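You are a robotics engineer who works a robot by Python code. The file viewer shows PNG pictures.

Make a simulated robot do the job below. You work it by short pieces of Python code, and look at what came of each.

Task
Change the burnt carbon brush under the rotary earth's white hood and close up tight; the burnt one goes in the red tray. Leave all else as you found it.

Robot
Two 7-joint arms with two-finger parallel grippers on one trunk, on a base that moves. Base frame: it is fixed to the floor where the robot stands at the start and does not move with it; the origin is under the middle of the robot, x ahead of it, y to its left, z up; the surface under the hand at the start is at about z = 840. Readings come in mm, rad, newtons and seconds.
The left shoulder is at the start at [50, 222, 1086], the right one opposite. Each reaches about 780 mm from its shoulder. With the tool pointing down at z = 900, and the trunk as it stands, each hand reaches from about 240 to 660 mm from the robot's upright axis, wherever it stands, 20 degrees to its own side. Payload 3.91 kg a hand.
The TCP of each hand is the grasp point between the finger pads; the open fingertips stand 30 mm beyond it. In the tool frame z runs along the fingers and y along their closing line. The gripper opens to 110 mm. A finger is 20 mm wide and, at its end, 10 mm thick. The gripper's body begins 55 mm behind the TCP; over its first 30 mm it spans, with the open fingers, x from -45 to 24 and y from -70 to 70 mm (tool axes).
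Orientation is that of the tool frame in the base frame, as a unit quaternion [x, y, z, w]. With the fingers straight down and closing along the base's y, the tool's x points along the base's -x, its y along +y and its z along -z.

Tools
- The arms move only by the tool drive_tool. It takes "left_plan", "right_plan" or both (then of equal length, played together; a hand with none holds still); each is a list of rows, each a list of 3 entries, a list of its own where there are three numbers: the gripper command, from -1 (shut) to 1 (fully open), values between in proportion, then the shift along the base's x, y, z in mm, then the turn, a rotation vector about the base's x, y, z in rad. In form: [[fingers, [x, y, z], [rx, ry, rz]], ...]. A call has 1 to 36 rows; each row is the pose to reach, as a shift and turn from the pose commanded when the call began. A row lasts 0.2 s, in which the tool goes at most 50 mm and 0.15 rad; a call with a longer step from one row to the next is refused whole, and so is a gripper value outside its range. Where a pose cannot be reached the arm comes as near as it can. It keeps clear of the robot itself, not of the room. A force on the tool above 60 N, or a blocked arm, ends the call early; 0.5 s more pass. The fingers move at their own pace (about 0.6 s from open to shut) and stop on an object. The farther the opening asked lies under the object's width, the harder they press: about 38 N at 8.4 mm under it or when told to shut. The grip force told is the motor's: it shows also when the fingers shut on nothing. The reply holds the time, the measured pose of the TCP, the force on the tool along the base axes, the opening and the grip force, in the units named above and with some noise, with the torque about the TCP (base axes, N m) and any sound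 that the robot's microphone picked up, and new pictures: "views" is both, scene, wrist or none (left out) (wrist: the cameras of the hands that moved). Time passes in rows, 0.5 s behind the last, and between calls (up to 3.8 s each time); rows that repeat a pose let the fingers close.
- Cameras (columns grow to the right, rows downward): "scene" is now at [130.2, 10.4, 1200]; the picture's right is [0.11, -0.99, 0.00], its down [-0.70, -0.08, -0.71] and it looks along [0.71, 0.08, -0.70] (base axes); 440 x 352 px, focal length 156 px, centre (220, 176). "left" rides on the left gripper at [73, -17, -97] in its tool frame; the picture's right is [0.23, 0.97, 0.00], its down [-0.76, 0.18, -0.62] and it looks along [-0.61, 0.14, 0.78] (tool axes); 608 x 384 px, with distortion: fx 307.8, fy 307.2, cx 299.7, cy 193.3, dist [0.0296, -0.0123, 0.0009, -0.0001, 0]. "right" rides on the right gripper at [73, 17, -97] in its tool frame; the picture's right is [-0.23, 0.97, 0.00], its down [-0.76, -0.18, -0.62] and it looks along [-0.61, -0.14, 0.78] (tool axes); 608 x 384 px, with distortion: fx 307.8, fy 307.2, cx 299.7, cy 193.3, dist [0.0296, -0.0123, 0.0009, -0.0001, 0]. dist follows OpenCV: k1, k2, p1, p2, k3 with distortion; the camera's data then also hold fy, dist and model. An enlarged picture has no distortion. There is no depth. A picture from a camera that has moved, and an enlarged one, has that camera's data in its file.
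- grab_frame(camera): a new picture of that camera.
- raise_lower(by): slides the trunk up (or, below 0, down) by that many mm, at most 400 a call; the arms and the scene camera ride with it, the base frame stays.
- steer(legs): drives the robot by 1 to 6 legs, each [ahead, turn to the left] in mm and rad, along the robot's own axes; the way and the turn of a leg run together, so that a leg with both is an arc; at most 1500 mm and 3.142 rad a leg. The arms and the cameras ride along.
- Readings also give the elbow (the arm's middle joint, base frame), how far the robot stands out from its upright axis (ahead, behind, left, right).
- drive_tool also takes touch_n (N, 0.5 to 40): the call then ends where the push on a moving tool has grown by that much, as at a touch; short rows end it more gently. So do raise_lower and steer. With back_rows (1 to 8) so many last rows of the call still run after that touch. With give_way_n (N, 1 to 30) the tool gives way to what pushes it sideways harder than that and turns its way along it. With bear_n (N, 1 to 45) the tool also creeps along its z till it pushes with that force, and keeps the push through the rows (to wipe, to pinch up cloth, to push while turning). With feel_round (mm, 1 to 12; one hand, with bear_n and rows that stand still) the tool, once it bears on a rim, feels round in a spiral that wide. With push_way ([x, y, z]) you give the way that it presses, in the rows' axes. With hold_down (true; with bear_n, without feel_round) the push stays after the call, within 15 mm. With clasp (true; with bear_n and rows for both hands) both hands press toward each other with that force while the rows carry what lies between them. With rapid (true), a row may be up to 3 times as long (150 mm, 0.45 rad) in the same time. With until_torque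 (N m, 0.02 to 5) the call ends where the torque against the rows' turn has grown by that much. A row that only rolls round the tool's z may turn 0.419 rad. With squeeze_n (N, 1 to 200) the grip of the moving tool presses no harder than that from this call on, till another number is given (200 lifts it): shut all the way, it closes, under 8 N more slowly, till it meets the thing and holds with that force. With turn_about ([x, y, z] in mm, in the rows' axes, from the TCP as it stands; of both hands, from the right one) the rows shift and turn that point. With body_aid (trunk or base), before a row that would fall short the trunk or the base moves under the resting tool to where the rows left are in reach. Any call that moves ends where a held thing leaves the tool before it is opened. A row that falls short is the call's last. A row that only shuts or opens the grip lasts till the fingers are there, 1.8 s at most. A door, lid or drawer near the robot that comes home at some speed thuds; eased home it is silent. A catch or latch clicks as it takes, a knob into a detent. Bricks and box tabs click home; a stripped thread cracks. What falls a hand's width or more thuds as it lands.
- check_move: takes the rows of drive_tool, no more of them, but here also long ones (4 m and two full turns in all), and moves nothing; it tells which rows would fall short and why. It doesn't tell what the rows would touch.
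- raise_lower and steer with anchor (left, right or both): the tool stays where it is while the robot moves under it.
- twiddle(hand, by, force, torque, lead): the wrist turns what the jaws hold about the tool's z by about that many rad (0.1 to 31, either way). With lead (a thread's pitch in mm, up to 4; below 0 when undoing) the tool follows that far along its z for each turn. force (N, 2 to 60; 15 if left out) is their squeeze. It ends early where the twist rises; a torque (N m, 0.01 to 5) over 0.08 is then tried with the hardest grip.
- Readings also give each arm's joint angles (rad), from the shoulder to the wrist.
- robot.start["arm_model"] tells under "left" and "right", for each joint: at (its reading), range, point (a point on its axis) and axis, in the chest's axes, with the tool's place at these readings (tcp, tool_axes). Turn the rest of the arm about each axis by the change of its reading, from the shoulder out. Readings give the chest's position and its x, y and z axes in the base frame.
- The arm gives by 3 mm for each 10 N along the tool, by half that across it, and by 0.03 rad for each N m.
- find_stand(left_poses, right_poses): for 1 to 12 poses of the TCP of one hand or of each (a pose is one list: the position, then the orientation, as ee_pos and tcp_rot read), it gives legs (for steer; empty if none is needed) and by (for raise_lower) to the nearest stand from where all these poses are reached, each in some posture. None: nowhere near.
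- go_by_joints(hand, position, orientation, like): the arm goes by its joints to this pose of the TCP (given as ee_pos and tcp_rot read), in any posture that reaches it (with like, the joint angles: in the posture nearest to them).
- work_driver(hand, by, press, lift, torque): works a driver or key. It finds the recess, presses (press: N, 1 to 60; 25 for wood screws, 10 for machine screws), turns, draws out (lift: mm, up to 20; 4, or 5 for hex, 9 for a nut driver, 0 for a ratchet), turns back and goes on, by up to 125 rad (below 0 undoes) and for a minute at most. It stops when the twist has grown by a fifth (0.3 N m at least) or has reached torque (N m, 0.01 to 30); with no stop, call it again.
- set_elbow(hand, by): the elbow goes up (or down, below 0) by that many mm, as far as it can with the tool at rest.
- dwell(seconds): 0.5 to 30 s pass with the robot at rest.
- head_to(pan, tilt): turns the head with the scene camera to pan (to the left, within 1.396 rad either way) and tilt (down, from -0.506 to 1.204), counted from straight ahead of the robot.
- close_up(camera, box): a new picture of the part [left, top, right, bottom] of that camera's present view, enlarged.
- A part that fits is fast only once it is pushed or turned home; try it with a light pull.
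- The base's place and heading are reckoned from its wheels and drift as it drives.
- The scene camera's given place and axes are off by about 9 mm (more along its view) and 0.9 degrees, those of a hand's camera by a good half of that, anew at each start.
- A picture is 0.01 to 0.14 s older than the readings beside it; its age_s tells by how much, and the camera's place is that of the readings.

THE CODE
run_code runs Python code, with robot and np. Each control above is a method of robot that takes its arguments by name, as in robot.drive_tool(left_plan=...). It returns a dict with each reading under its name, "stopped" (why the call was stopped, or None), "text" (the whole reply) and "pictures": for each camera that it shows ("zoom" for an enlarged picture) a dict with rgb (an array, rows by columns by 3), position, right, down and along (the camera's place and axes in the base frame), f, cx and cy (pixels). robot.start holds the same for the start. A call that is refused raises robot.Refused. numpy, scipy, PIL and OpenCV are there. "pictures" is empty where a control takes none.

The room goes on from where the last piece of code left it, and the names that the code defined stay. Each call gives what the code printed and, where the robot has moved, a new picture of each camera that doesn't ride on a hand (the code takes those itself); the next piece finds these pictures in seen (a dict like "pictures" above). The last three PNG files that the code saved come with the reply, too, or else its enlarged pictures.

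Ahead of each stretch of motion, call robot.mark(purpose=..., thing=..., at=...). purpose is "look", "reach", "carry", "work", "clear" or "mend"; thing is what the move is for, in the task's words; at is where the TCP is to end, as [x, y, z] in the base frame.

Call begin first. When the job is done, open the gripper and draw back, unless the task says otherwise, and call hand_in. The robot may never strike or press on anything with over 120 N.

Request:
begin()

```text
The code runs in /workdir/runs/start0.
time: 0.0
left_ee_pos: [339.0, 219.9, 1015.1]
left_tcp_rot: [0.0, 1.0, 0.001, 0.0]
left_force: [0.0, 0.0, 0.5]
left_moment: [0.0, 0.0, 0.0]
left_opening: 110.2
left_grip_force: 0.0
left_joint angles: [1.691, 1.019, -1.255, 2.155, 1.866, -1.88, 1.194]
left_elbow: [216.9, 465.5, 1114.8]
right_ee_pos: [390.2, -99.0, 1107.6]
right_tcp_rot: [0.0, 1.0, -0.001, 0.0]
right_force: [0.0, 0.4, 0.9]
right_moment: [0.01, 0.0, 0.0]
right_opening: 110.0
right_grip_force: 0.0
right_joint angles: [1.855, 0.485, -1.216, 1.684, -1.234, 2.011, -1.82]
right_elbow: [308.2, -342.8, 1169.2]
trunk travel left (down, up): [-328.0, 155.0]
robot x, y, heading: [6.3, 1.4, -0.002]
stands out: [436.0, 293.0, 531.0, 412.0]
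chest position: [-0.0, -1.6, 1085.6]
chest axes: [[1.0, 0.0, 0.0], [0.0, 1.0, 0.0], [0.0, 0.0, 1.0]]
head pan, tilt: [0.115, 0.777]
at 0 s; pictures: scene
```

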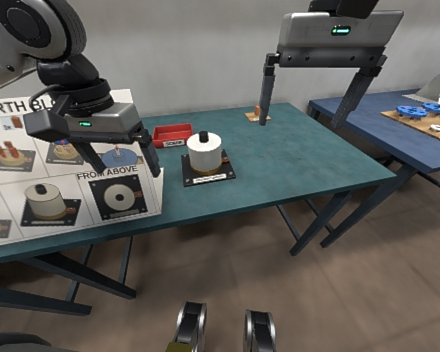

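```python
from PIL import Image
import json
def save(p,name,scale=1):
    im=Image.fromarray(p['rgb'])
    if scale!=1: im=im.resize((int(im.width*scale),int(im.height*scale)),Image.LANCZOS)
    im.save(name)
print(robot.start.keys())
print({k:v for k,v in robot.start['pictures']['scene'].items() if k!='rgb'})
z1=robot.close_up(camera='scene',box=[0,80,180,250]); print(z1['text'])
z2=robot.close_up(camera='scene',box=[145,110,245,195])
z3=robot.close_up(camera='scene',box=[230,90,290,140])
save(z1['pictures']['zoom'],'a.png');save(z2['pictures']['zoom'],'b.png');save(z3['pictures']['zoom'],'c.png')
print(z1['pictures']['zoom']['rgb'].shape)
```

```text
dict_keys(['stopped', 'text', 'time', 'left_ee_pos', 'left_tcp_rot', 'left_force', 'left_moment', 'left_opening', 'left_grip_force', 'left_joint angles', 'left_elbow', 'right_ee_pos', 'right_tcp_rot', 'right_force', 'right_moment', 'right_opening', 'right_grip_force', 'right_joint angles', 'right_elbow', 'trunk travel left (down, up)', 'robot x, y, heading', 'stands out', 'chest position', 'chest axes', 'head pan, tilt', 'pictures', 'arm_model'])
{'position': array([ 130.2,   10.4, 1200. ]), 'right': array([ 0.1149, -0.9934,  0.    ]), 'down': array([-0.6958, -0.0805, -0.7138]), 'along': array([ 0.709 ,  0.082 , -0.7004]), 'f': 155.6, 'cx': 220.0, 'cy': 176.0, 'age_s': 0.024}
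2.07 times; it has an f, cx and cy of its own
(352, 440, 3)
at 0 s; pictures: a.png, b.png, c.png
```

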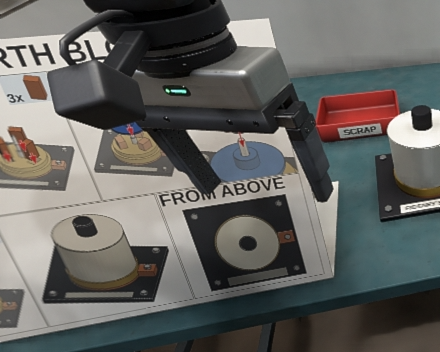

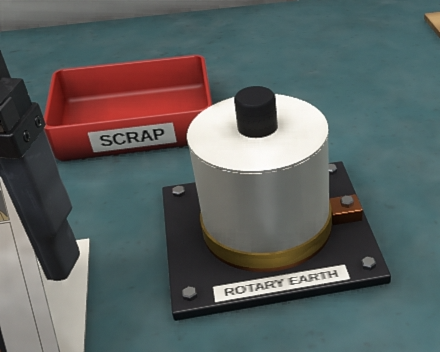

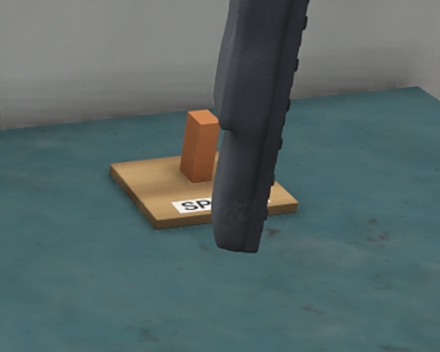

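```python
l=robot.grab_frame(camera='left'); r=robot.grab_frame(camera='right')
save(l['pictures']['left'],'a.png',1.5);save(r['pictures']['right'],'b.png',1.5)
z1=robot.close_up(camera='scene',box=[0,85,80,165]); save(z1['pictures']['zoom'],'c.png',1.5)
print({k:v for k,v in l['pictures']['left'].items() if k!='rgb'})
print({k:v for k,v in r['pictures']['right'].items() if k!='rgb'})
print(json.dumps(robot.start['arm_model'],default=lambda o:o.tolist()))
```

```text
{'position': array([ 265. ,  201.5, 1111.8]), 'right': array([-2.268e-01,  9.739e-01,  4.000e-04]), 'down': array([0.7625, 0.1773, 0.6222]), 'along': array([ 0.6059,  0.1414, -0.7829]), 'f': 307.8, 'cx': 299.7, 'cy': 193.3, 'fy': 307.2, 'dist': array([ 0.0296, -0.0123,  0.0009, -0.0001,  0.    ]), 'model': 'radial', 'age_s': 0.032}
{'position': array([ 320.6,  -83.6, 1204.5]), 'right': array([2.271e-01, 9.739e-01, 8.000e-04]), 'down': array([ 0.7605, -0.1778,  0.6245]), 'along': array([ 0.6084, -0.1412, -0.781 ]), 'f': 307.8, 'cx': 299.7, 'cy': 193.3, 'fy': 307.2, 'dist': array([ 0.0296, -0.0123,  0.0009, -0.0001,  0.    ]), 'model': 'radial', 'age_s': 0.049}
{"left": {"at": [1.6914, 1.01892, -1.25419, 2.15566, 1.86611, -1.88042, 1.19398], "range": [[-1.15192, 2.96706], [-0.40143, 2.56563], [-2.56563, 2.56563], [0.03491, 2.51327], [-2.86234, 2.86234], [-2.00713, 2.00713], [-3.00197, 3.00197]], "point": [[50.0, 157.8, 0.0], [50.0, 222.2, 0.0], [96.5, 298.3, 5.6], [220.2, 465.7, 26.9], [269.7, 392.8, 60.4], [338.5, 219.3, 120.0], [338.5, 219.4, 65.0]], "axis": [[0.0, -1.0, 0.0], [-0.1202, 0.0, 0.9927], [-0.5205, -0.8515, -0.063], [0.3774, -0.1632, -0.9115], [-0.3512, 0.8856, -0.304], [-0.9296, -0.3685, 0.0003], [0.0006, -0.0006, 1.0]], "slides": [false, false, false, false, false, false, false], "tcp": [338.4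, 219.4, -70.0], "tool_axes": [[-1.0, -0.0006, 0.0005], [-0.0006, 1.0, 0.0006], [-0.0006, 0.0006, -1.0]]}, "right": {"at": [1.85563, 0.4845, -1.2158, 1.68389, -1.23447, 2.00992, -1.82003], "range": [[-1.15192, 2.96706], [-0.40143, 2.56563], [-2.56563, 2.56563], [0.03491, 2.51327], [-2.86234, 2.86234], [-2.00713, 2.00713], [-3.00197, 3.00197]], "point": [[50.0, -157.8, 0.0], [50.0, -222.2, 0.0], [125.8, -263.8, 22.2], [309.2, -344.3, 83.1], [347.4, -270.8, 128.3], [391.2, -99.1, 211.6], [391.2, -99.1, 156.6]], "axis": [[0.0, -1.0, 0.0], [0.2811, 0.0, -0.9597], [0.8492, -0.4658, 0.2487], [-0.4189, -0.3075, 0.8544], [0.2236, 0.877, 0.4253], [-0.969, 0.247, 0.0001], [-0.0001, 0.0002, -1.0]], "slides": [false, false, false, false, false, false, false], "tcp": [391.1, -99.1, 21.6], "tool_axes": [[-1.0, 0.0003, 0.0001], [0.0003, 1.0, 0.0002], [-0.0001, 0.0002, -1.0]]}}
at 0 s; pictures: a.png, b.png, c.png
```

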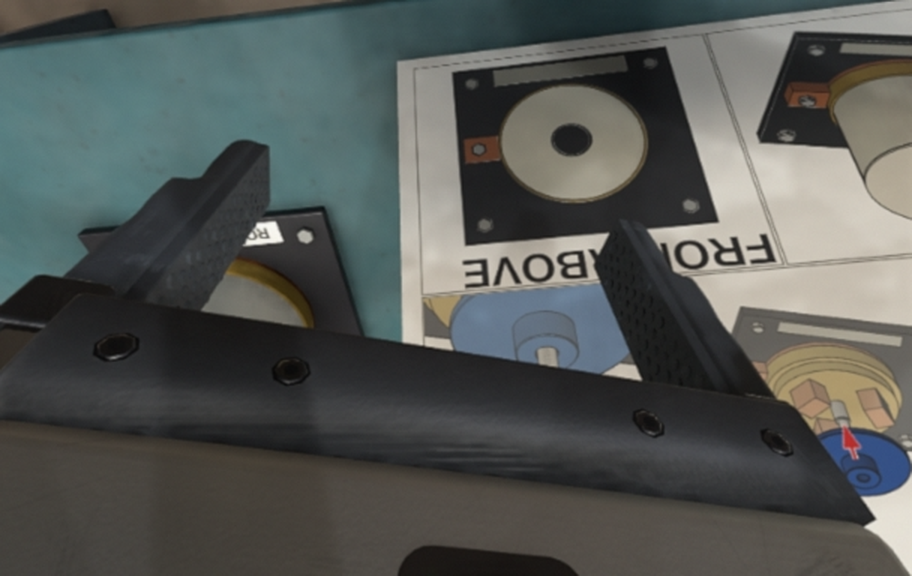

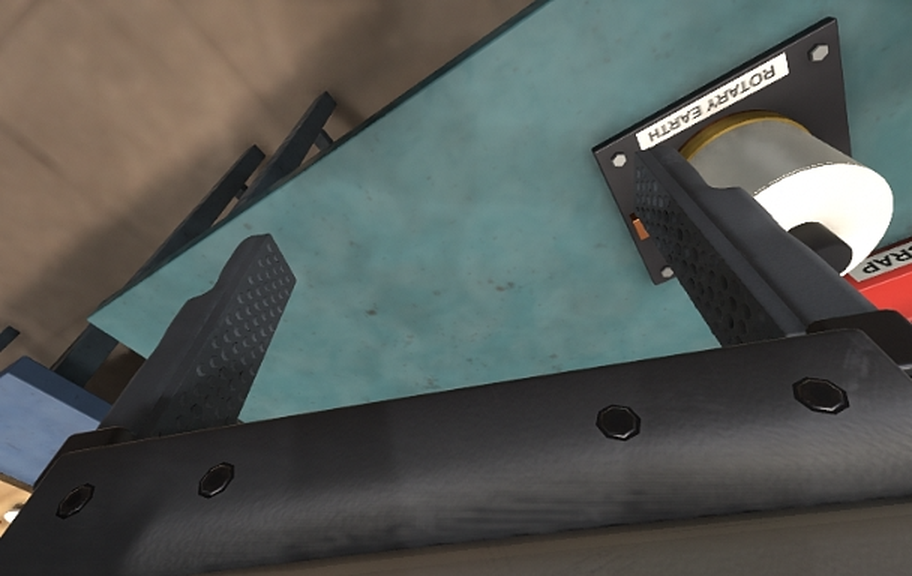

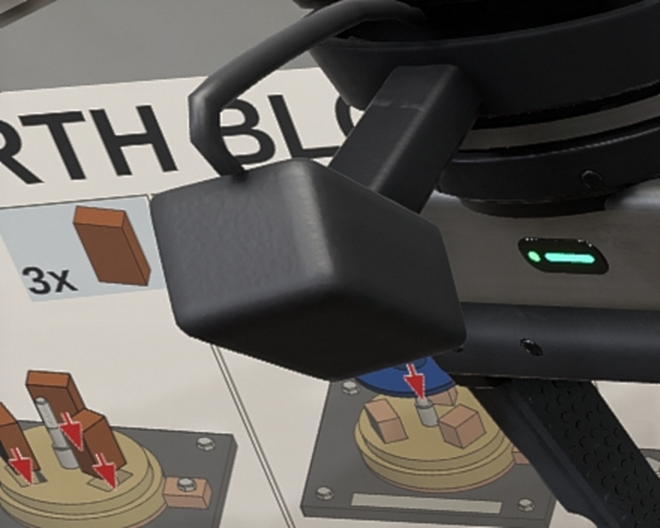

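```python
S0=robot.start['pictures']['scene']
R0=r['pictures']['right']; L0=l['pictures']['left']
Z_earth=z2['pictures']['zoom']; Z_spare=z3['pictures']['zoom']
robot.mark(purpose='look',thing='assembly poster of the rotary earth',at=[339,220,1015])
h=robot.head_to(pan=0.75,tilt=0.65); print(h['text'])
save(h['pictures']['scene'],'a.png',2)
```

```text
time: 1.4
left_ee_pos: [339.0, 219.9, 1015.1]
left_tcp_rot: [0.0, 1.0, 0.001, 0.0]
left_force: [-0.4, 0.7, -0.4]
left_moment: [0.04, -0.03, -0.01]
left_opening: 110.2
left_grip_force: 0.0
left_joint angles: [1.691, 1.019, -1.255, 2.155, 1.866, -1.88, 1.194]
left_elbow: [216.9, 465.5, 1114.8]
right_ee_pos: [390.2, -98.9, 1107.6]
right_tcp_rot: [0.0, 1.0, -0.001, 0.0]
right_force: [-0.3, 0.2, 0.9]
right_moment: [0.01, 0.01, -0.02]
right_opening: 110.0
right_grip_force: 0.2
right_joint angles: [1.855, 0.485, -1.216, 1.684, -1.234, 2.011, -1.82]
right_elbow: [308.2, -342.8, 1169.2]
trunk travel left (down, up): [-328.0, 155.0]
robot x, y, heading: [6.3, 1.4, -0.002]
stands out: [436.0, 293.0, 531.0, 412.0]
chest position: [-0.0, -1.6, 1085.6]
chest axes: [[1.0, 0.0, 0.0], [0.0, 1.0, 0.0], [0.0, 0.0, 1.0]]
head pan, tilt: [0.749, 0.649]
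at 1 s; pictures: scene, a.png
```

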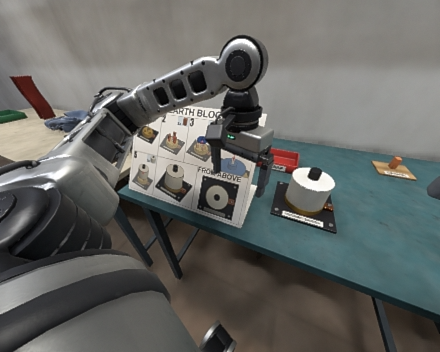

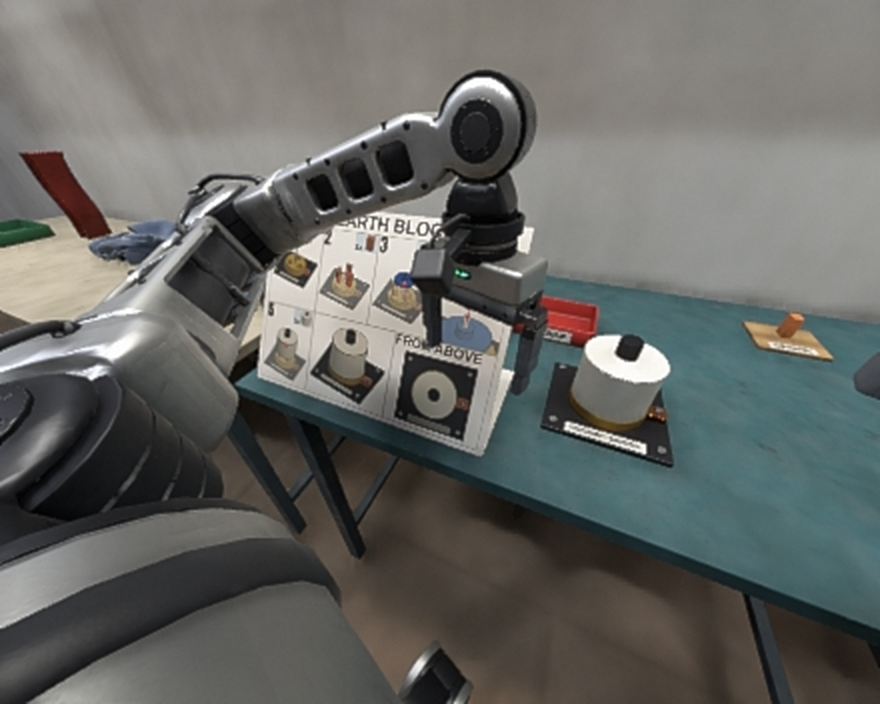

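```python
def zoom(cam,box,name=None,scale=2):
    p=robot.close_up(camera=cam,box=[float(b) for b in box])['pictures']['zoom']
    if name: save(p,name,scale)
    return p
S1=h['pictures']['scene']
zoom('scene',[128,105,200,163],'a.png');zoom('scene',[125,145,197,203],'b.png');zoom('scene',[182,112,262,180],'c.png')
```

```text
at 1 s; pictures: a.png, b.png, c.png
```

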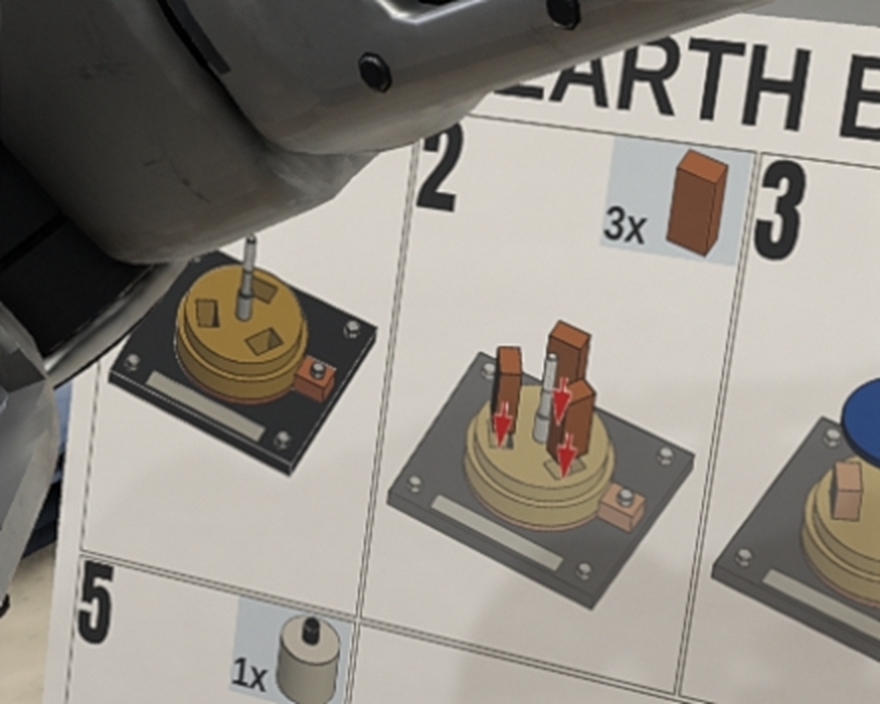

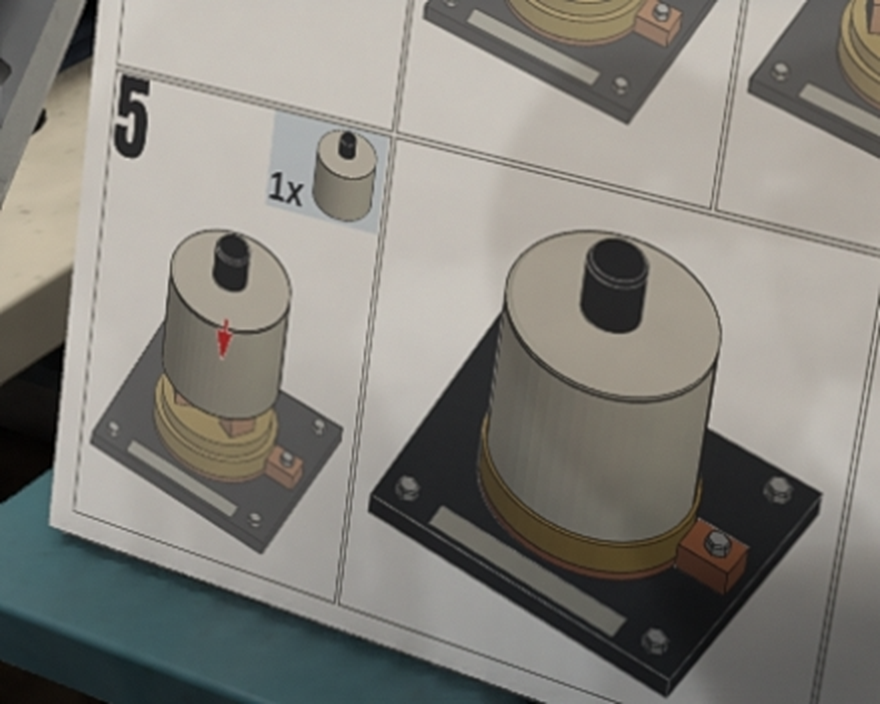

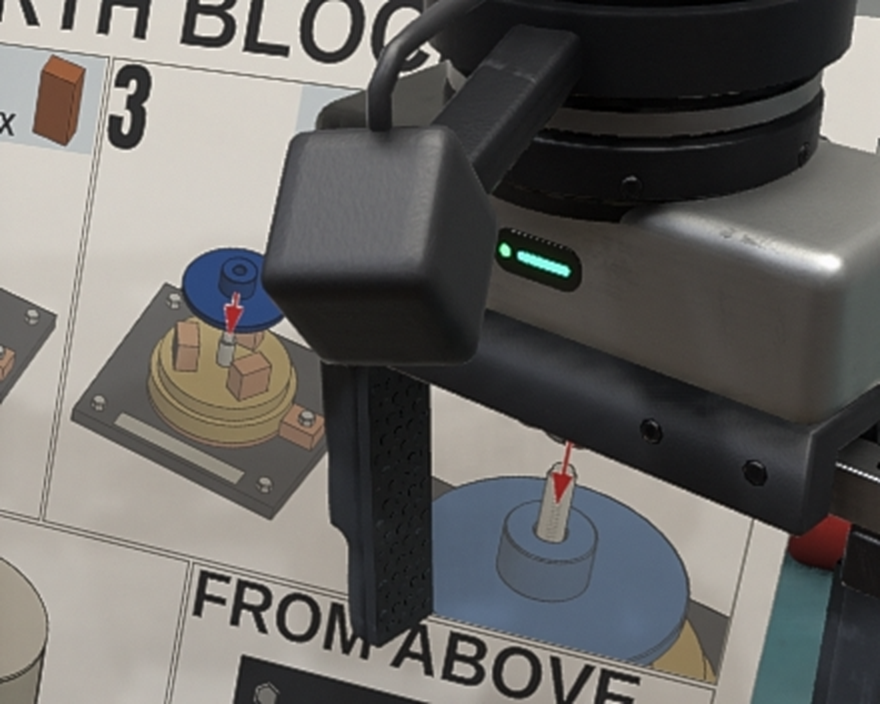

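```python
import cv2
from scipy.spatial.transform import Rotation as Rot
def ray(p,u,v):
    if 'dist' in p and p.get('dist') is not None:
        K=np.array([[p['f'],0,p['cx']],[0,p.get('fy',p['f']),p['cy']],[0,0,1]])
        x,y=cv2.undistortPoints(np.array([[[u,v]]],float),K,np.array(p['dist']))[0,0]
    else:
        x=(u-p['cx'])/p['f']; y=(v-p['cy'])/p.get('fy',p['f'])
    d=p['along']+x*p['right']+y*p['down']
    return np.array(p['position'],float),d/np.linalg.norm(d)
def onz(p,u,v,z):
    o,d=ray(p,u,v); return o+d*(z-o[2])/d[2]
def proj(p,P):
    P=np.atleast_2d(np.array(P,float))-p['position']
    x=P@p['right']/(P@p['along']); y=P@p['down']/(P@p['along'])
    if p.get('dist') is not None:
        k1,k2,p1,p2,k3=p['dist']; r2=x*x+y*y; g=1+k1*r2+k2*r2**2+k3*r2**3
        x,y=x*g+2*p1*x*y+p2*(r2+2*x*x), y*g+p1*(r2+2*y*y)+2*p2*x*y
    return np.c_[x*p['f']+p['cx'],y*p.get('fy',p['f'])+p['cy']]
def tri(*rays):
    A=np.zeros((3,3));b=np.zeros(3)
    for o,d in rays:
        M=np.eye(3)-np.outer(d,d);A+=M;b+=M@o
    X=np.linalg.solve(A,b)
    return X,[round(float(np.linalg.norm(np.cross(X-o,d))),2) for o,d in rays]
np.set_printoptions(precision=2,suppress=True)
ZS1=zoom('scene',[265,160,349,236],'a.png')
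ZR1=zoom('right',[380,0,608,210],'b.png',1.5)
ZS2=zoom('scene',[360,138,433,196],'c.png')
for p in (ZS1,ZR1,ZS2): print({k:v for k,v in p.items() if k!='rgb'},p['rgb'].shape)
```

```text
{'position': array([ 111. ,   66. , 1211.9]), 'right': array([ 0.68, -0.73,  0.  ]), 'down': array([-0.44, -0.41, -0.8 ]), 'along': array([ 0.58,  0.54, -0.6 ]), 'f': 720.6, 'cx': -182.9, 'cy': 74.1, 'age_s': 0.039} (352, 440, 3)
{'position': array([ 320.6,  -83.6, 1204.5]), 'right': array([0.23, 0.97, 0.  ]), 'down': array([ 0.76, -0.18,  0.62]), 'along': array([ 0.61, -0.14, -0.78]), 'f': 566.6, 'cx': 47.3, 'cy': 353.2, 'age_s': 0.029} (384, 608, 3)
{'position': array([ 111. ,   66. , 1211.9]), 'right': array([ 0.68, -0.73,  0.  ]), 'down': array([-0.44, -0.41, -0.8 ]), 'along': array([ 0.58,  0.54, -0.6 ]), 'f': 937.7, 'cx': -843.8, 'cy': 230.2, 'age_s': 0.039} (352, 440, 3)
at 1 s; pictures: a.png, b.png, c.png
```

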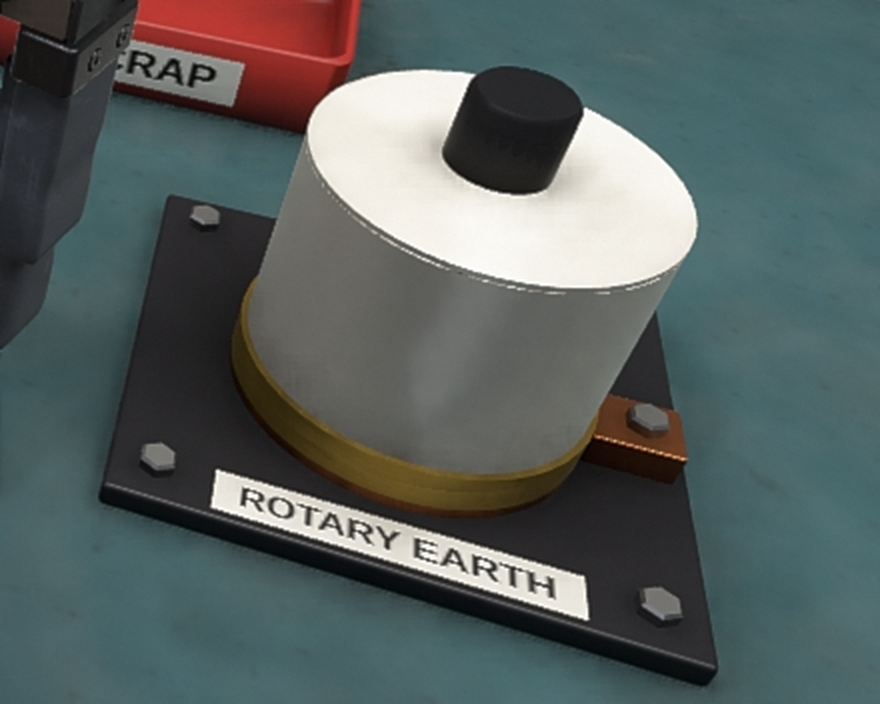

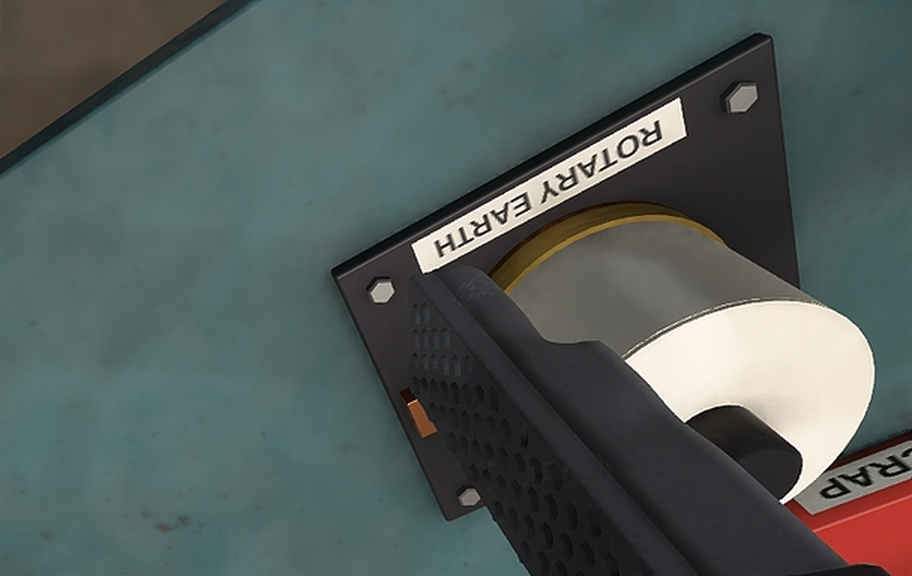

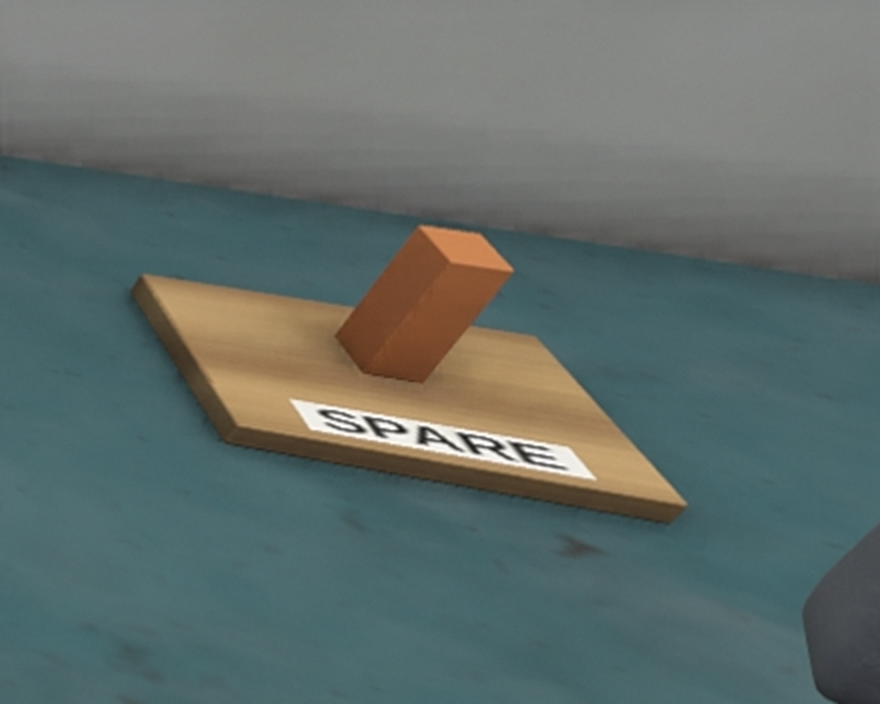

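```python
def rs(p,u,v,s): return ray(p,(u+0.5)/s-0.5,(v+0.5)/s-0.5)
def os_(p,u,v,s,z): return onz(p,(u+0.5)/s-0.5,(v+0.5)/s-0.5,z)
print('bolt near-left',tri(rs(ZS1,158,456,2),rs(ZR1,743,97,1.5),rs(L0,306,236,1.5)))
print('  no left',tri(rs(ZS1,158,456,2),rs(ZR1,743,97,1.5)), 'hands',tri(rs(ZR1,743,97,1.5),rs(L0,306,236,1.5)))
print('bolt near-right',tri(rs(ZS1,661,602,2),rs(ZR1,382,291,1.5)))
print('bolt far right',tri(rs(Z_earth,334,167,1),rs(ZR1,470,497,1.5)))
print('corner NL',tri(rs(ZS1,103,484,2),rs(ZR1,772,36,1.5),rs(L0,325,209,1.5)))
print('corner NR',tri(rs(ZS1,716,668,2),rs(ZR1,334,275,1.5),rs(L0,81,236,1.5)))
print('knob top',tri(rs(ZS1,528,98,2),rs(ZR1,760,466,1.5),rs(Z_earth,255,97,1)))
for z in (850,855):
  print(z,[os_(ZS1,u,v,2,z) for u,v in [(158,456),(661,602),(204,215)]],[os_(Z_earth,u,v,1,z) for u,v in [(189,292),(369,261),(178,189),(334,167)]])
  print([os_(ZR1,u,v,1.5,z) for u,v in [(743,97),(382,291),(470,497)]], os_(L0,306,236,1.5,z))
print('spare plate',[os_(ZS2,u,v,2,846) for u,v in [(144,275),(238,428),(686,504),(536,337)]])
print('spare base',[os_(ZS2,u,v,2,846) for u,v in [(335,336),(363,373),(424,381)]])
print('tray',[os_(Z_earth,u,v,1,865) for u,v in [(53,70),(205,56),(212,107),(45,128)]])
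print('poster',[os_(S1,u,v,2,840) for u,v in [(256,377),(484,456),(515,372)]])
print('table',[os_(S0,u,v,1,840) for u,v in [(0,254),(395,175),(289,103),(145,118)]])
```

```text
bolt near-left (array([446.78, 148.37, 854.1 ]), [5.37, 2.86, 4.71])
  no left (array([451.86, 151.64, 850.18]), [3.14, 3.14]) hands (array([447.05, 146.51, 850.54]), [2.56, 2.56])
bolt near-right (array([499.99,  17.6 , 850.63]), [3.68, 3.68])
bolt far right (array([618.44,  56.87, 855.12]), [0.42, 0.42])
corner NL (array([428.94, 157.62, 847.9 ]), [5.62, 3.09, 5.68])
corner NR (array([487.8 ,  -1.16, 845.48]), [6.47, 3.27, 4.94])
knob top (array([530.83, 105.95, 971.84]), [3.67, 3.23, 0.85])
850 [array([455.26, 154.2 , 850.  ]), array([504.34,  20.  , 850.  ]), array([580.89, 198.17, 850.  ])] [array([452.88, 149.72, 850.  ]), array([502.43,  17.22, 850.  ]), array([576.54, 193.11, 850.  ]), array([626.2 ,  57.91, 850.  ])]
[array([449.8 , 148.47, 850.  ]), array([497.61,  14.61, 850.  ]), array([622.44,  58.52, 850.  ])] [444.47 145.89 850.  ]
855 [array([450.51, 152.99, 855.  ]), array([498.91,  20.64, 855.  ]), array([574.4 , 196.35, 855.  ])] [array([448.27, 147.73, 855.  ]), array([497.11,  17.12, 855.  ]), array([570.16, 190.5 , 855.  ]), array([619.11,  57.23, 855.  ])]
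[array([447.98, 145.19, 855.  ]), array([495.11,  13.22, 855.  ]), array([618.19,  56.51, 855.  ])] [441.04 146.95 855.  ]
spare plate [array([1011.06,  -26.03,  846.  ]), array([910.71, -59.45, 846.  ]), array([ 954.25, -165.59,  846.  ]), array([1052.75, -132.22,  846.  ])]
spare base [array([1005.2 ,  -80.11,  846.  ]), array([981.33, -88.35, 846.  ]), array([ 989.14, -103.85,  846.  ])]
tray [array([750.83, 380.15, 865.  ]), array([802.54, 223.1 , 865.  ]), array([694.01, 188.68, 865.  ]), array([637.11, 339.27, 865.  ])]
poster [array([192.  , 592.52, 840.  ]), array([338.43, 195.72, 840.  ]), array([519.67, 259.98, 840.  ])]
table [array([197.47, 502.39, 840.  ]), array([ 566.2 , -524.95,  840.  ]), array([1200.18, -305.51,  840.  ]), array([886.93, 500.12, 840.  ])]
at 1 s; pictures: none, as the robot has not moved
```

```python
def Rdown(yaw,tilt=0.0):
    # yaw about base z (0: closing along y, camera on the -x side); tilt>0: fingers lean ahead (away from the camera)
    return Rot.from_euler('z',yaw)*Rot.from_euler('y',-tilt)*Rot.from_quat([0,1,0,0])
def pose(p,yaw,tilt=0): return [float(x) for x in p]+[float(x) for x in Rdown(yaw,tilt).as_quat()]
th=np.radians(19.5)
nv=np.array([np.cos(th),np.sin(th),0]); tv=np.array([-np.sin(th),np.cos(th),0])
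for name,kw in [('spare R',dict(right_poses=[pose([995,-96,900],th)])),
                ('all R',dict(right_poses=[pose([995,-96,900],th),pose([535,103,910],th),pose([535,103,1070],th),pose([710,250,920],th+0.5)])),
                ('tilt R',dict(right_poses=[pose([995,-96,900],th,0.5),pose([535,103,910],th),pose([535,103,1070],th)])),
                ('spare L',dict(left_poses=[pose([995,-96,900],th)]))]:
    try:
        f=robot.find_stand(**kw); print(name,f['text'])
    except Exception as e: print(name,'ERR',e)
print('knee',tri(rs(S0,196,304,1),rs(S1,442,652,2)))
print('poster top right',tri(rs(S0,130,89,1),rs(S1,534,228,2)))
print('blue table',[os_(S0,u,v,1,840) for u,v in [(309,101),(425,167),(410,90)]])
zoom('scene',[150,250,280,352],'a.png')
```

```text
spare R legs: [[0.0, -0.785], [318.2, 0.0], [0.0, 2.356]]
by: 0.0
all R legs: [[0.0, -0.785], [318.2, 0.0], [0.0, 2.356]]
by: 0.0
tilt R legs: [[0.0, -0.321], [237.2, 0.0], [0.0, 0.845]]
by: 0.0
spare L legs: [[0.0, -0.785], [318.2, 0.0], [0.0, -0.262]]
by: 0.0
knee (array([ 274.42,  210.88, -260.58]), [12.67, 12.67])
poster top right (array([ 506.66,  265.93, 1092.46]), [2.31, 2.31])
blue table [array([1251.69, -441.59,  840.  ]), array([ 622.11, -657.11,  840.  ]), array([ 1582.37, -1268.36,   840.  ])]
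at 1 s; pictures: scene, a.png
```

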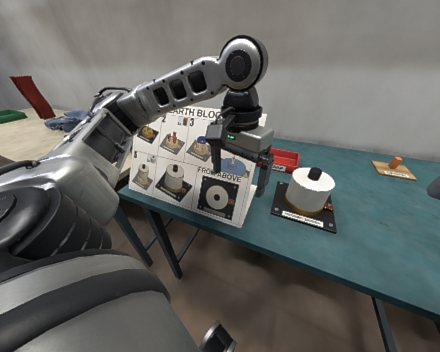

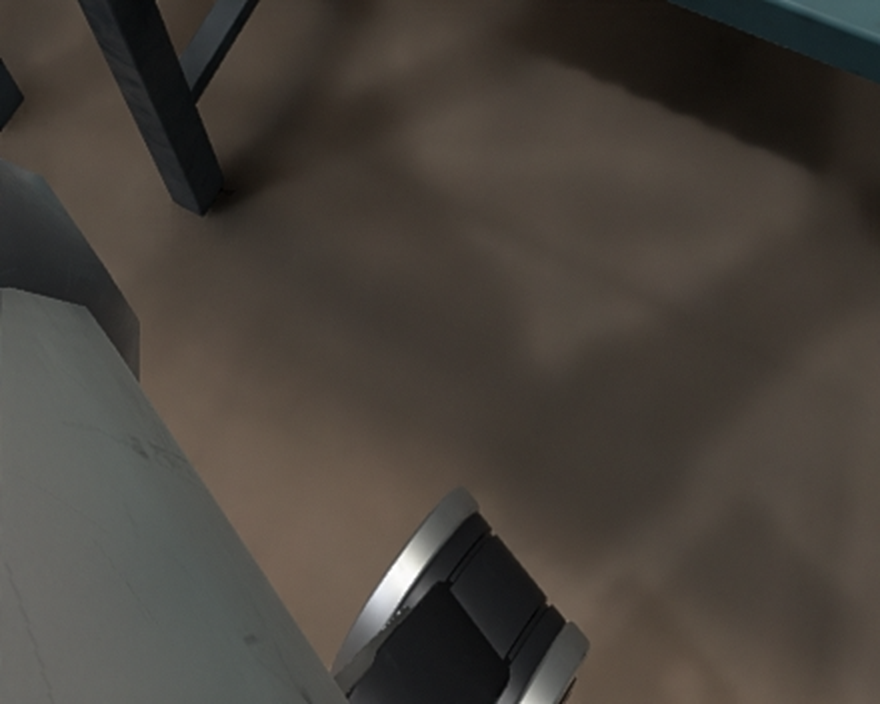

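```python
robot.mark(purpose='look',thing='way to the stand at the table',at=[390,-99,1108])
h2=robot.head_to(pan=-0.45,tilt=1.2); S2=h2['pictures']['scene']
save(S2,'a.png',2)
print({k:v for k,v in S2.items() if k!='rgb'})
def nt(P): return np.array([P@nv,P@tv,P[2]])
print('legs',[nt(onz(S0,u,v,0)) for u,v in [(294,255),(134,296)]])
```

```text
{'position': array([  94.5,  -26.3, 1167.4]), 'right': array([-0.43, -0.9 ,  0.  ]), 'down': array([-0.84,  0.4 , -0.36]), 'along': array([ 0.33, -0.16, -0.93]), 'f': 155.6, 'cx': 220.0, 'cy': 176.0, 'age_s': 0.031}
legs [array([ 400.42, -647.38,    0.  ]), array([406.87, 445.99,   0.  ])]
at 3 s; pictures: scene, a.png
```

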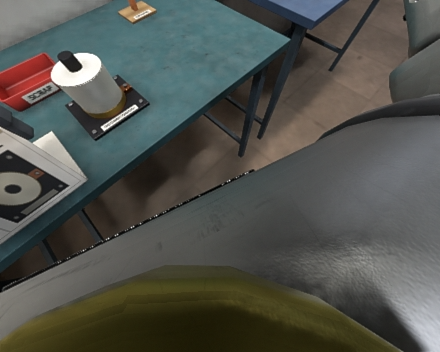

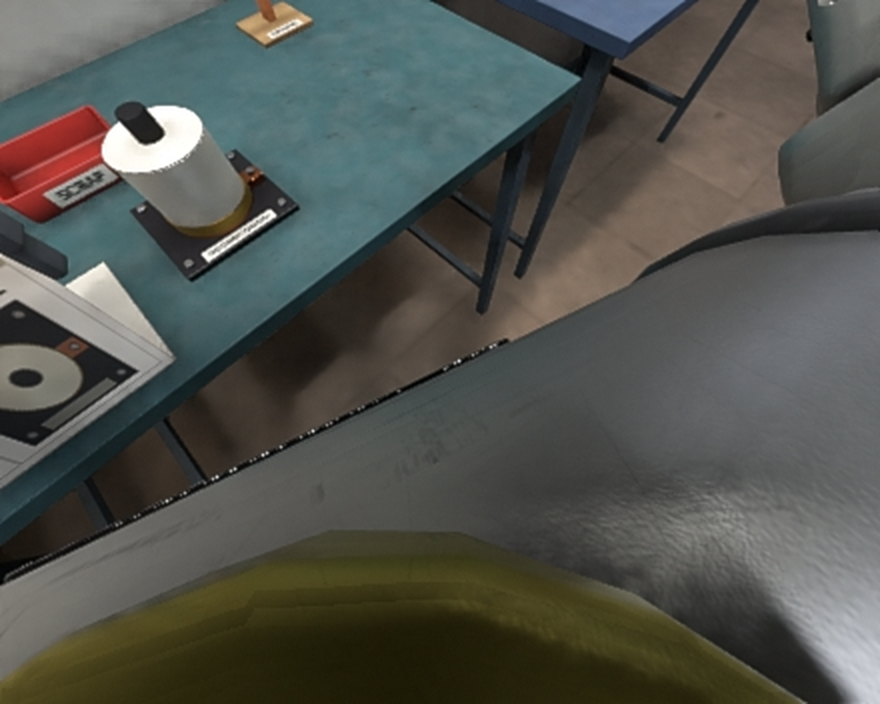

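```python
def stand_of(f,x=6.3,y=1.4,hd=-0.002):
    for a,t in f['legs']:
        x+=a*np.cos(hd+t/2)*np.sinc(t/2/np.pi); y+=a*np.sin(hd+t/2)*np.sinc(t/2/np.pi); hd+=t
    return nt(np.array([x,y,0]))[:2],np.degrees(hd-th)
def W(n,t,z): return n*nv+t*tv+np.array([0,0,z])
for n in (850,950,1000,1050,1150):
    f=robot.find_stand(right_poses=[pose(W(n,-427,910),th+np.pi/2),pose([535,103,910],th+1)])
    print(n,f['text'].replace('\n',' '), stand_of(f) if f.get('legs') else None)
AM=robot.start['arm_model']
def fk(side,q):
    m=AM[side]; R=np.eye(3); t=np.zeros(3); pts=[]
    for i in range(7):
        a=np.array(m['axis'][i],float); a/=np.linalg.norm(a); p=np.array(m['point'][i],float)
        pts.append(R@p+t)
        Ri=Rot.from_rotvec(a*(q[i]-m['at'][i])).as_matrix()
        t=t+R@(p-Ri@p); R=R@Ri
    return R@np.array(m['tcp'])+t, R@np.array(m['tool_axes']).T, np.array(pts)
from scipy.optimize import least_squares
def ik(side,P,Rm,q0,w=0.5):
    rg=np.array(AM[side]['range']); lo=rg[:,0]+0.02; hi=rg[:,1]-0.0
    q0=np.clip(q0,lo+1e-3,hi-1e-3)
    def res(q):
        p,R,_=fk(side,q)
        return np.r_[p-P,200*Rot.from_matrix(R@Rm.T).as_rotvec(),w*(q-q0)]
    s=least_squares(res,q0,bounds=(lo,hi),max_nfev=60)
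    return s.x,np.linalg.norm(s.fun[:6])
q=np.array(AM['right']['at']); q2=q.copy(); q2[3]=0.035
print(np.linalg.norm(fk('right',q2)[2][5]-fk('right',q2)[2][1]))
def test_stand(n,t,hrel,verbose=True):
    O=W(n,t,1085.6); Rh=Rot.from_euler('z',th+np.radians(hrel))
    O=O+Rh.apply([-6,-3,0])
    q=np.array(AM['right']['at'])
    for name,P,yaw in [('hood up',W(538,-84,1080),hrel),('hood',W(538,-84,980),hrel),('low',W(538,-84,905),hrel),('low+60',W(538,-84,905),hrel+60),('low-60',W(538,-84,905),hrel-60),('park',W(560,-260,955),hrel),('tray',W(750,-20,900),hrel),('spare up',W(904,-427,960),90),('spare',W(904,-427,905),90)]:
        q,e=ik('right',Rh.inv().apply(P-O),(Rh.inv()*Rdown(th+np.radians(yaw))).as_matrix(),q)
        print(name,q,round(e,1),'elbow',nt(Rh.apply(fk('right',q)[2][3])+O))
test_stand(180,-240,38)
```

```text
850 legs: [[0.0, -0.785], [318.2, 0.0], [0.0, 2.356]] by: 0.0 (array([ 142.93, -288.2 ]), np.float64(70.39707805602616))
950 legs: None by: None None
1000 legs: None by: None None
1050 legs: None by: None None
1150 legs: None by: None None
586.2946988027569
hood up [ 1.81  0.5  -1.24  1.77 -1.26  1.96 -1.78] 0.0 elbow [ 636.96 -329.79 1155.44]
hood [ 1.62  0.57 -1.35  1.92 -1.44  1.79 -1.76] 0.0 elbow [ 647.27 -342.93 1104.11]
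low [ 1.49  0.59 -1.45  1.97 -1.6   1.67 -1.77] 0.0 elbow [ 648.25 -349.34 1067.35]
low+60 [ 1.5   0.59 -1.46  1.97 -1.6   1.66 -2.82] 0.0 elbow [ 648.36 -349.43 1069.09]
low-60 [ 1.48  0.59 -1.43  1.97 -1.61  1.68 -0.72] 0.0 elbow [ 648.01 -349.19 1064.12]
park [ 1.52  1.24 -1.26  2.39 -1.38  1.76 -1.98] 0.0 elbow [ 612.78 -537.6  1086.11]
tray [ 1.54  0.36 -1.47  0.92 -1.65  1.62 -2.59] 0.0 elbow [ 631.49 -282.88 1077.42]
spare up [ 2.34  1.22 -2.55  1.69 -1.93  1.27 -2.98] 179.9 elbow [ 595.48 -551.54 1151.79]
spare [ 2.18  1.23 -2.55  1.67 -2.03  1.12 -2.98] 167.7 elbow [ 601.88 -547.78 1135.01]
at 3 s; pictures: scene
```

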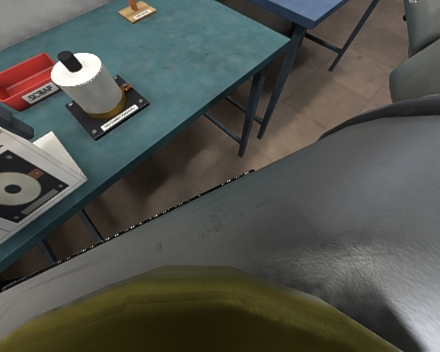

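```python
import time
t0=time.time()
for n,t in [(880,-427),(904,-427),(920,-427),(935,-427),(904,-300),(930,-300),(960,-300),(930,-200),(960,-200),(1000,-200)]:
    f=robot.find_stand(right_poses=[pose(W(n,t,910),th-np.pi/2)])
    print(n,t,f['text'].replace('\n',' '), stand_of(f) if f.get('legs') else None)
for n in (750,800,830,860):
    f=robot.find_stand(right_poses=[pose(W(n,-400,910),th-0.5)],left_poses=[pose(W(n,40,910),th+0.5)])
    print('both',n,f['text'].replace('\n',' '), stand_of(f) if f.get('legs') else None)
for nl in (540,600,660):
    f=robot.find_stand(right_poses=[pose(W(904,-427,910),th-np.pi/2)],left_poses=[pose(W(nl,-84,1000),th+0.5)])
    print('mix',nl,f['text'].replace('\n',' '), stand_of(f) if f.get('legs') else None)
print(time.time()-t0)
```

```text
880 -427 legs: [[0.0, -0.785], [318.2, 0.0], [0.0, 2.356]] by: 0.0 (array([ 142.93, -288.2 ]), np.float64(70.39707805602616))
904 -427 legs: [[0.0, -0.785], [318.2, 0.0], [0.0, 2.356]] by: 0.0 (array([ 142.93, -288.2 ]), np.float64(70.39707805602616))
920 -427 legs: None by: None None
935 -427 legs: None by: None None
904 -300 legs: [[0.0, -0.785], [318.2, 0.0], [0.0, 2.356]] by: 0.0 (array([ 142.93, -288.2 ]), np.float64(70.39707805602616))
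930 -300 legs: None by: None None
960 -300 legs: None by: None None
930 -200 legs: None by: None None
960 -200 legs: None by: None None
1000 -200 legs: None by: None None
both 750 legs: [[225.0, 0.0], [0.0, 0.262]] by: 0.0 (array([218.35, -76.31]), np.float64(-4.603097326598594))
both 800 legs: None by: None None
both 830 legs: None by: None None
both 860 legs: None by: None None
mix 540 legs: None by: None None
mix 600 legs: None by: None None
mix 660 legs: None by: None None
6.472820281982422
at 3 s; pictures: scene
```

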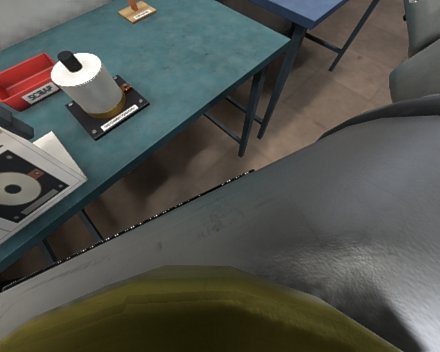

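```python
def brief(r,side='right'):
    keys=['stopped','time',side+'_ee_pos',side+'_tcp_rot',side+'_force',side+'_moment',side+'_opening',side+'_grip_force',side+'_joint angles']
    other='left' if side=='right' else 'right'
    skip=('stands out','chest axes','head pan','robot x','trunk travel')
    print('stopped:',r['stopped']); print(' | '.join(l for l in r['text'].split('\n') if not l.startswith(other+'_') and not l.startswith(skip)))
robot.mark(purpose='reach',thing='white hood of the rotary earth',at=[390,-99,1168])
st=robot.raise_lower(by=60); brief(st)
f=robot.find_stand(right_poses=[pose(W(895,-427,930),th-np.pi/2)]); print(f['text'], stand_of(f) if f.get('legs') else None)
f=robot.find_stand(right_poses=[pose(W(904,-300,930),th-np.pi/2)]); print(f['text'], stand_of(f) if f.get('legs') else None)
f=robot.find_stand(right_poses=[pose(W(750,-400,930),th-0.5)],left_poses=[pose(W(750,40,930),th+0.5)]); print(f['text'], stand_of(f) if f.get('legs') else None)
```

```text
stopped: None
time: 4.5 | right_ee_pos: [391.2, -98.7, 1165.5] | right_tcp_rot: [0.0, 1.0, -0.001, 0.0] | right_force: [-0.2, 0.2, 0.1] | right_moment: [-0.01, 0.0, 0.01] | right_opening: 110.0 | right_grip_force: 0.0 | right_joint angles: [1.85, 0.485, -1.215, 1.688, -1.237, 2.009, -1.819] | right_elbow: [309.6, -344.0, 1229.8] | chest position: [0.9, -0.3, 1147.9]
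legs: [[0.0, -0.464], [335.4, 0.0], [0.0, 1.511]]
by: -200.0 (array([ 238.55, -242.86]), np.float64(40.37408959117103))
legs: [[0.0, -0.464], [335.4, 0.0], [0.0, 2.035]]
by: -200.0 (array([ 238.55, -242.86]), np.float64(70.39707805602617))
legs: [[0.0, -0.244], [309.2, 0.0], [0.0, 0.506]]
by: -200.0 (array([ 263.96, -171.87]), np.float64(-4.603097326598594))
at 5 s; pictures: scene
```

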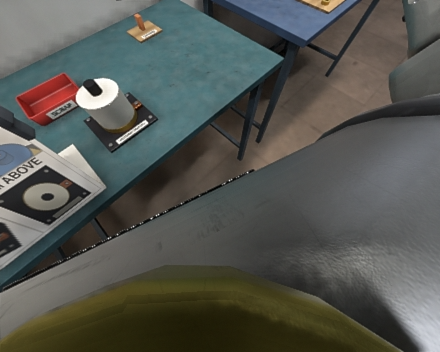

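```python
for n,t in [(-904,427),(-1100,427),(-1400,0),(0,-1100),(1000,-427),(1050,-427),(1100,-427),(860,-427),(830,-427),(800,-427),(760,-427),(860,-250),(830,-250),(800,-250)]:
    yaw=np.arctan2(t,n)+th-np.pi/3
    f=robot.find_stand(right_poses=[pose(W(n,t,930),yaw)])
    print(n,t,f['text'].replace('\n',' '), stand_of(f) if f.get('legs') else None)
```

```text
-904 427 legs: [[0.0, -0.36], [-640.8, 0.0], [0.0, 0.36]] by: 0.0 (array([-482.74,  413.18]), np.float64(-19.614591559026163))
-1100 427 legs: [[0.0, -0.091], [-828.4, 0.0], [0.0, 0.091]] by: 0.0 (array([-745.42,  347.06]), np.float64(-19.614591559026163))
-1400 0 legs: [[0.0, 0.091], [-828.4, 0.0], [0.0, -0.614]] by: 0.0 (array([-795.97,  205.24]), np.float64(-49.58028424436822))
0 -1100 legs: [[0.0, -1.19], [403.9, 0.0], [0.0, 1.19]] by: 0.0 (array([  21.93, -404.38]), np.float64(-19.614591559026163))
1000 -427 legs: None by: None None
1050 -427 legs: None by: None None
1100 -427 legs: None by: None None
860 -427 legs: [[0.0, -0.464], [335.4, 0.0], [0.0, 1.511]] by: -200.0 (array([ 238.55, -242.86]), np.float64(40.37408959117103))
830 -427 legs: [[0.0, -0.464], [335.4, 0.0], [0.0, 1.511]] by: -200.0 (array([ 238.55, -242.86]), np.float64(40.37408959117103))
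800 -427 legs: [[0.0, -0.244], [309.2, 0.0], [0.0, 0.768]] by: -200.0 (array([ 263.96, -171.87]), np.float64(10.408396905828974))
760 -427 legs: [[0.0, -0.244], [309.2, 0.0], [0.0, 0.768]] by: -200.0 (array([ 263.96, -171.87]), np.float64(10.408396905828974))
860 -250 legs: [[0.0, 0.321], [237.2, 0.0], [0.0, 0.726]] by: -200.0 (array([243.55,  -5.84]), np.float64(40.37408959117103))
830 -250 legs: [[225.0, 0.0], [0.0, 1.047]] by: -200.0 (array([218.35, -76.31]), np.float64(40.37408959117103))
800 -250 legs: [[150.0, 0.0], [0.0, 1.047]] by: 0.0 (array([147.7 , -51.14]), np.float64(40.37408959117103))
at 5 s; pictures: scene
```

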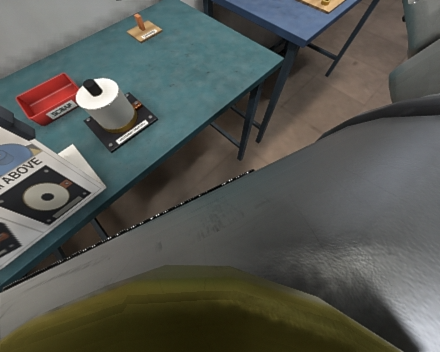

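```python
for n,t in [(900,-427),(880,-427),(860,-427),(830,-427),(800,-427),(760,-427),(900,-300),(860,-250),(830,-250)]:
    f=robot.find_stand(right_poses=[pose(W(n,t,950),th-np.pi/3),pose(W(n-60,t,1250),th-np.pi/3,0.0)])
    print(n,t,f['text'].replace('\n',' '), stand_of(f) if f.get('legs') else None)
    f=robot.find_stand(right_poses=[pose(W(n,t,950),th-np.pi/3),pose(W(750,-330,1580),th,1.57)])
    print('   ',f['text'].replace('\n',' '), stand_of(f) if f.get('legs') else None)
```

```text
900 -427 legs: None by: None None
    legs: [[0.0, -0.785], [318.2, 0.0], [0.0, 2.356]] by: 0.0 (array([ 142.93, -288.2 ]), np.float64(70.39707805602616))
880 -427 legs: [[0.0, -0.785], [318.2, 0.0], [0.0, 2.356]] by: 0.0 (array([ 142.93, -288.2 ]), np.float64(70.39707805602616))
    legs: [[0.0, -0.785], [318.2, 0.0], [0.0, 2.356]] by: 0.0 (array([ 142.93, -288.2 ]), np.float64(70.39707805602616))
860 -427 legs: [[0.0, -0.785], [318.2, 0.0], [0.0, 2.356]] by: 0.0 (array([ 142.93, -288.2 ]), np.float64(70.39707805602616))
    legs: [[0.0, -0.785], [318.2, 0.0], [0.0, 2.356]] by: 0.0 (array([ 142.93, -288.2 ]), np.float64(70.39707805602616))
830 -427 legs: [[0.0, -0.785], [318.2, 0.0], [0.0, 2.356]] by: 0.0 (array([ 142.93, -288.2 ]), np.float64(70.39707805602616))
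    legs: [[0.0, -0.785], [318.2, 0.0], [0.0, 2.356]] by: 0.0 (array([ 142.93, -288.2 ]), np.float64(70.39707805602616))
800 -427 legs: [[0.0, -0.785], [318.2, 0.0], [0.0, 2.356]] by: 0.0 (array([ 142.93, -288.2 ]), np.float64(70.39707805602616))
    legs: [[0.0, -0.785], [318.2, 0.0], [0.0, 2.356]] by: 0.0 (array([ 142.93, -288.2 ]), np.float64(70.39707805602616))
760 -427 legs: [[0.0, -0.785], [318.2, 0.0], [0.0, 1.833]] by: 0.0 (array([ 142.93, -288.2 ]), np.float64(40.431385370684104))
    legs: [[0.0, -0.321], [237.2, 0.0], [0.0, 0.845]] by: 0.0 (array([ 193.31, -146.84]), np.float64(10.408396905828974))
900 -300 legs: None by: None None
    legs: [[0.0, -0.785], [318.2, 0.0], [0.0, 2.356]] by: 0.0 (array([ 142.93, -288.2 ]), np.float64(70.39707805602616))
860 -250 legs: [[0.0, -0.785], [318.2, 0.0], [0.0, 2.356]] by: 0.0 (array([ 142.93, -288.2 ]), np.float64(70.39707805602616))
    legs: [[0.0, -0.785], [318.2, 0.0], [0.0, 2.356]] by: 0.0 (array([ 142.93, -288.2 ]), np.float64(70.39707805602616))
830 -250 legs: [[0.0, -0.785], [318.2, 0.0], [0.0, 2.356]] by: 0.0 (array([ 142.93, -288.2 ]), np.float64(70.39707805602616))
    legs: [[0.0, -0.785], [318.2, 0.0], [0.0, 2.356]] by: 0.0 (array([ 142.93, -288.2 ]), np.float64(70.39707805602616))
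at 5 s; pictures: scene
```

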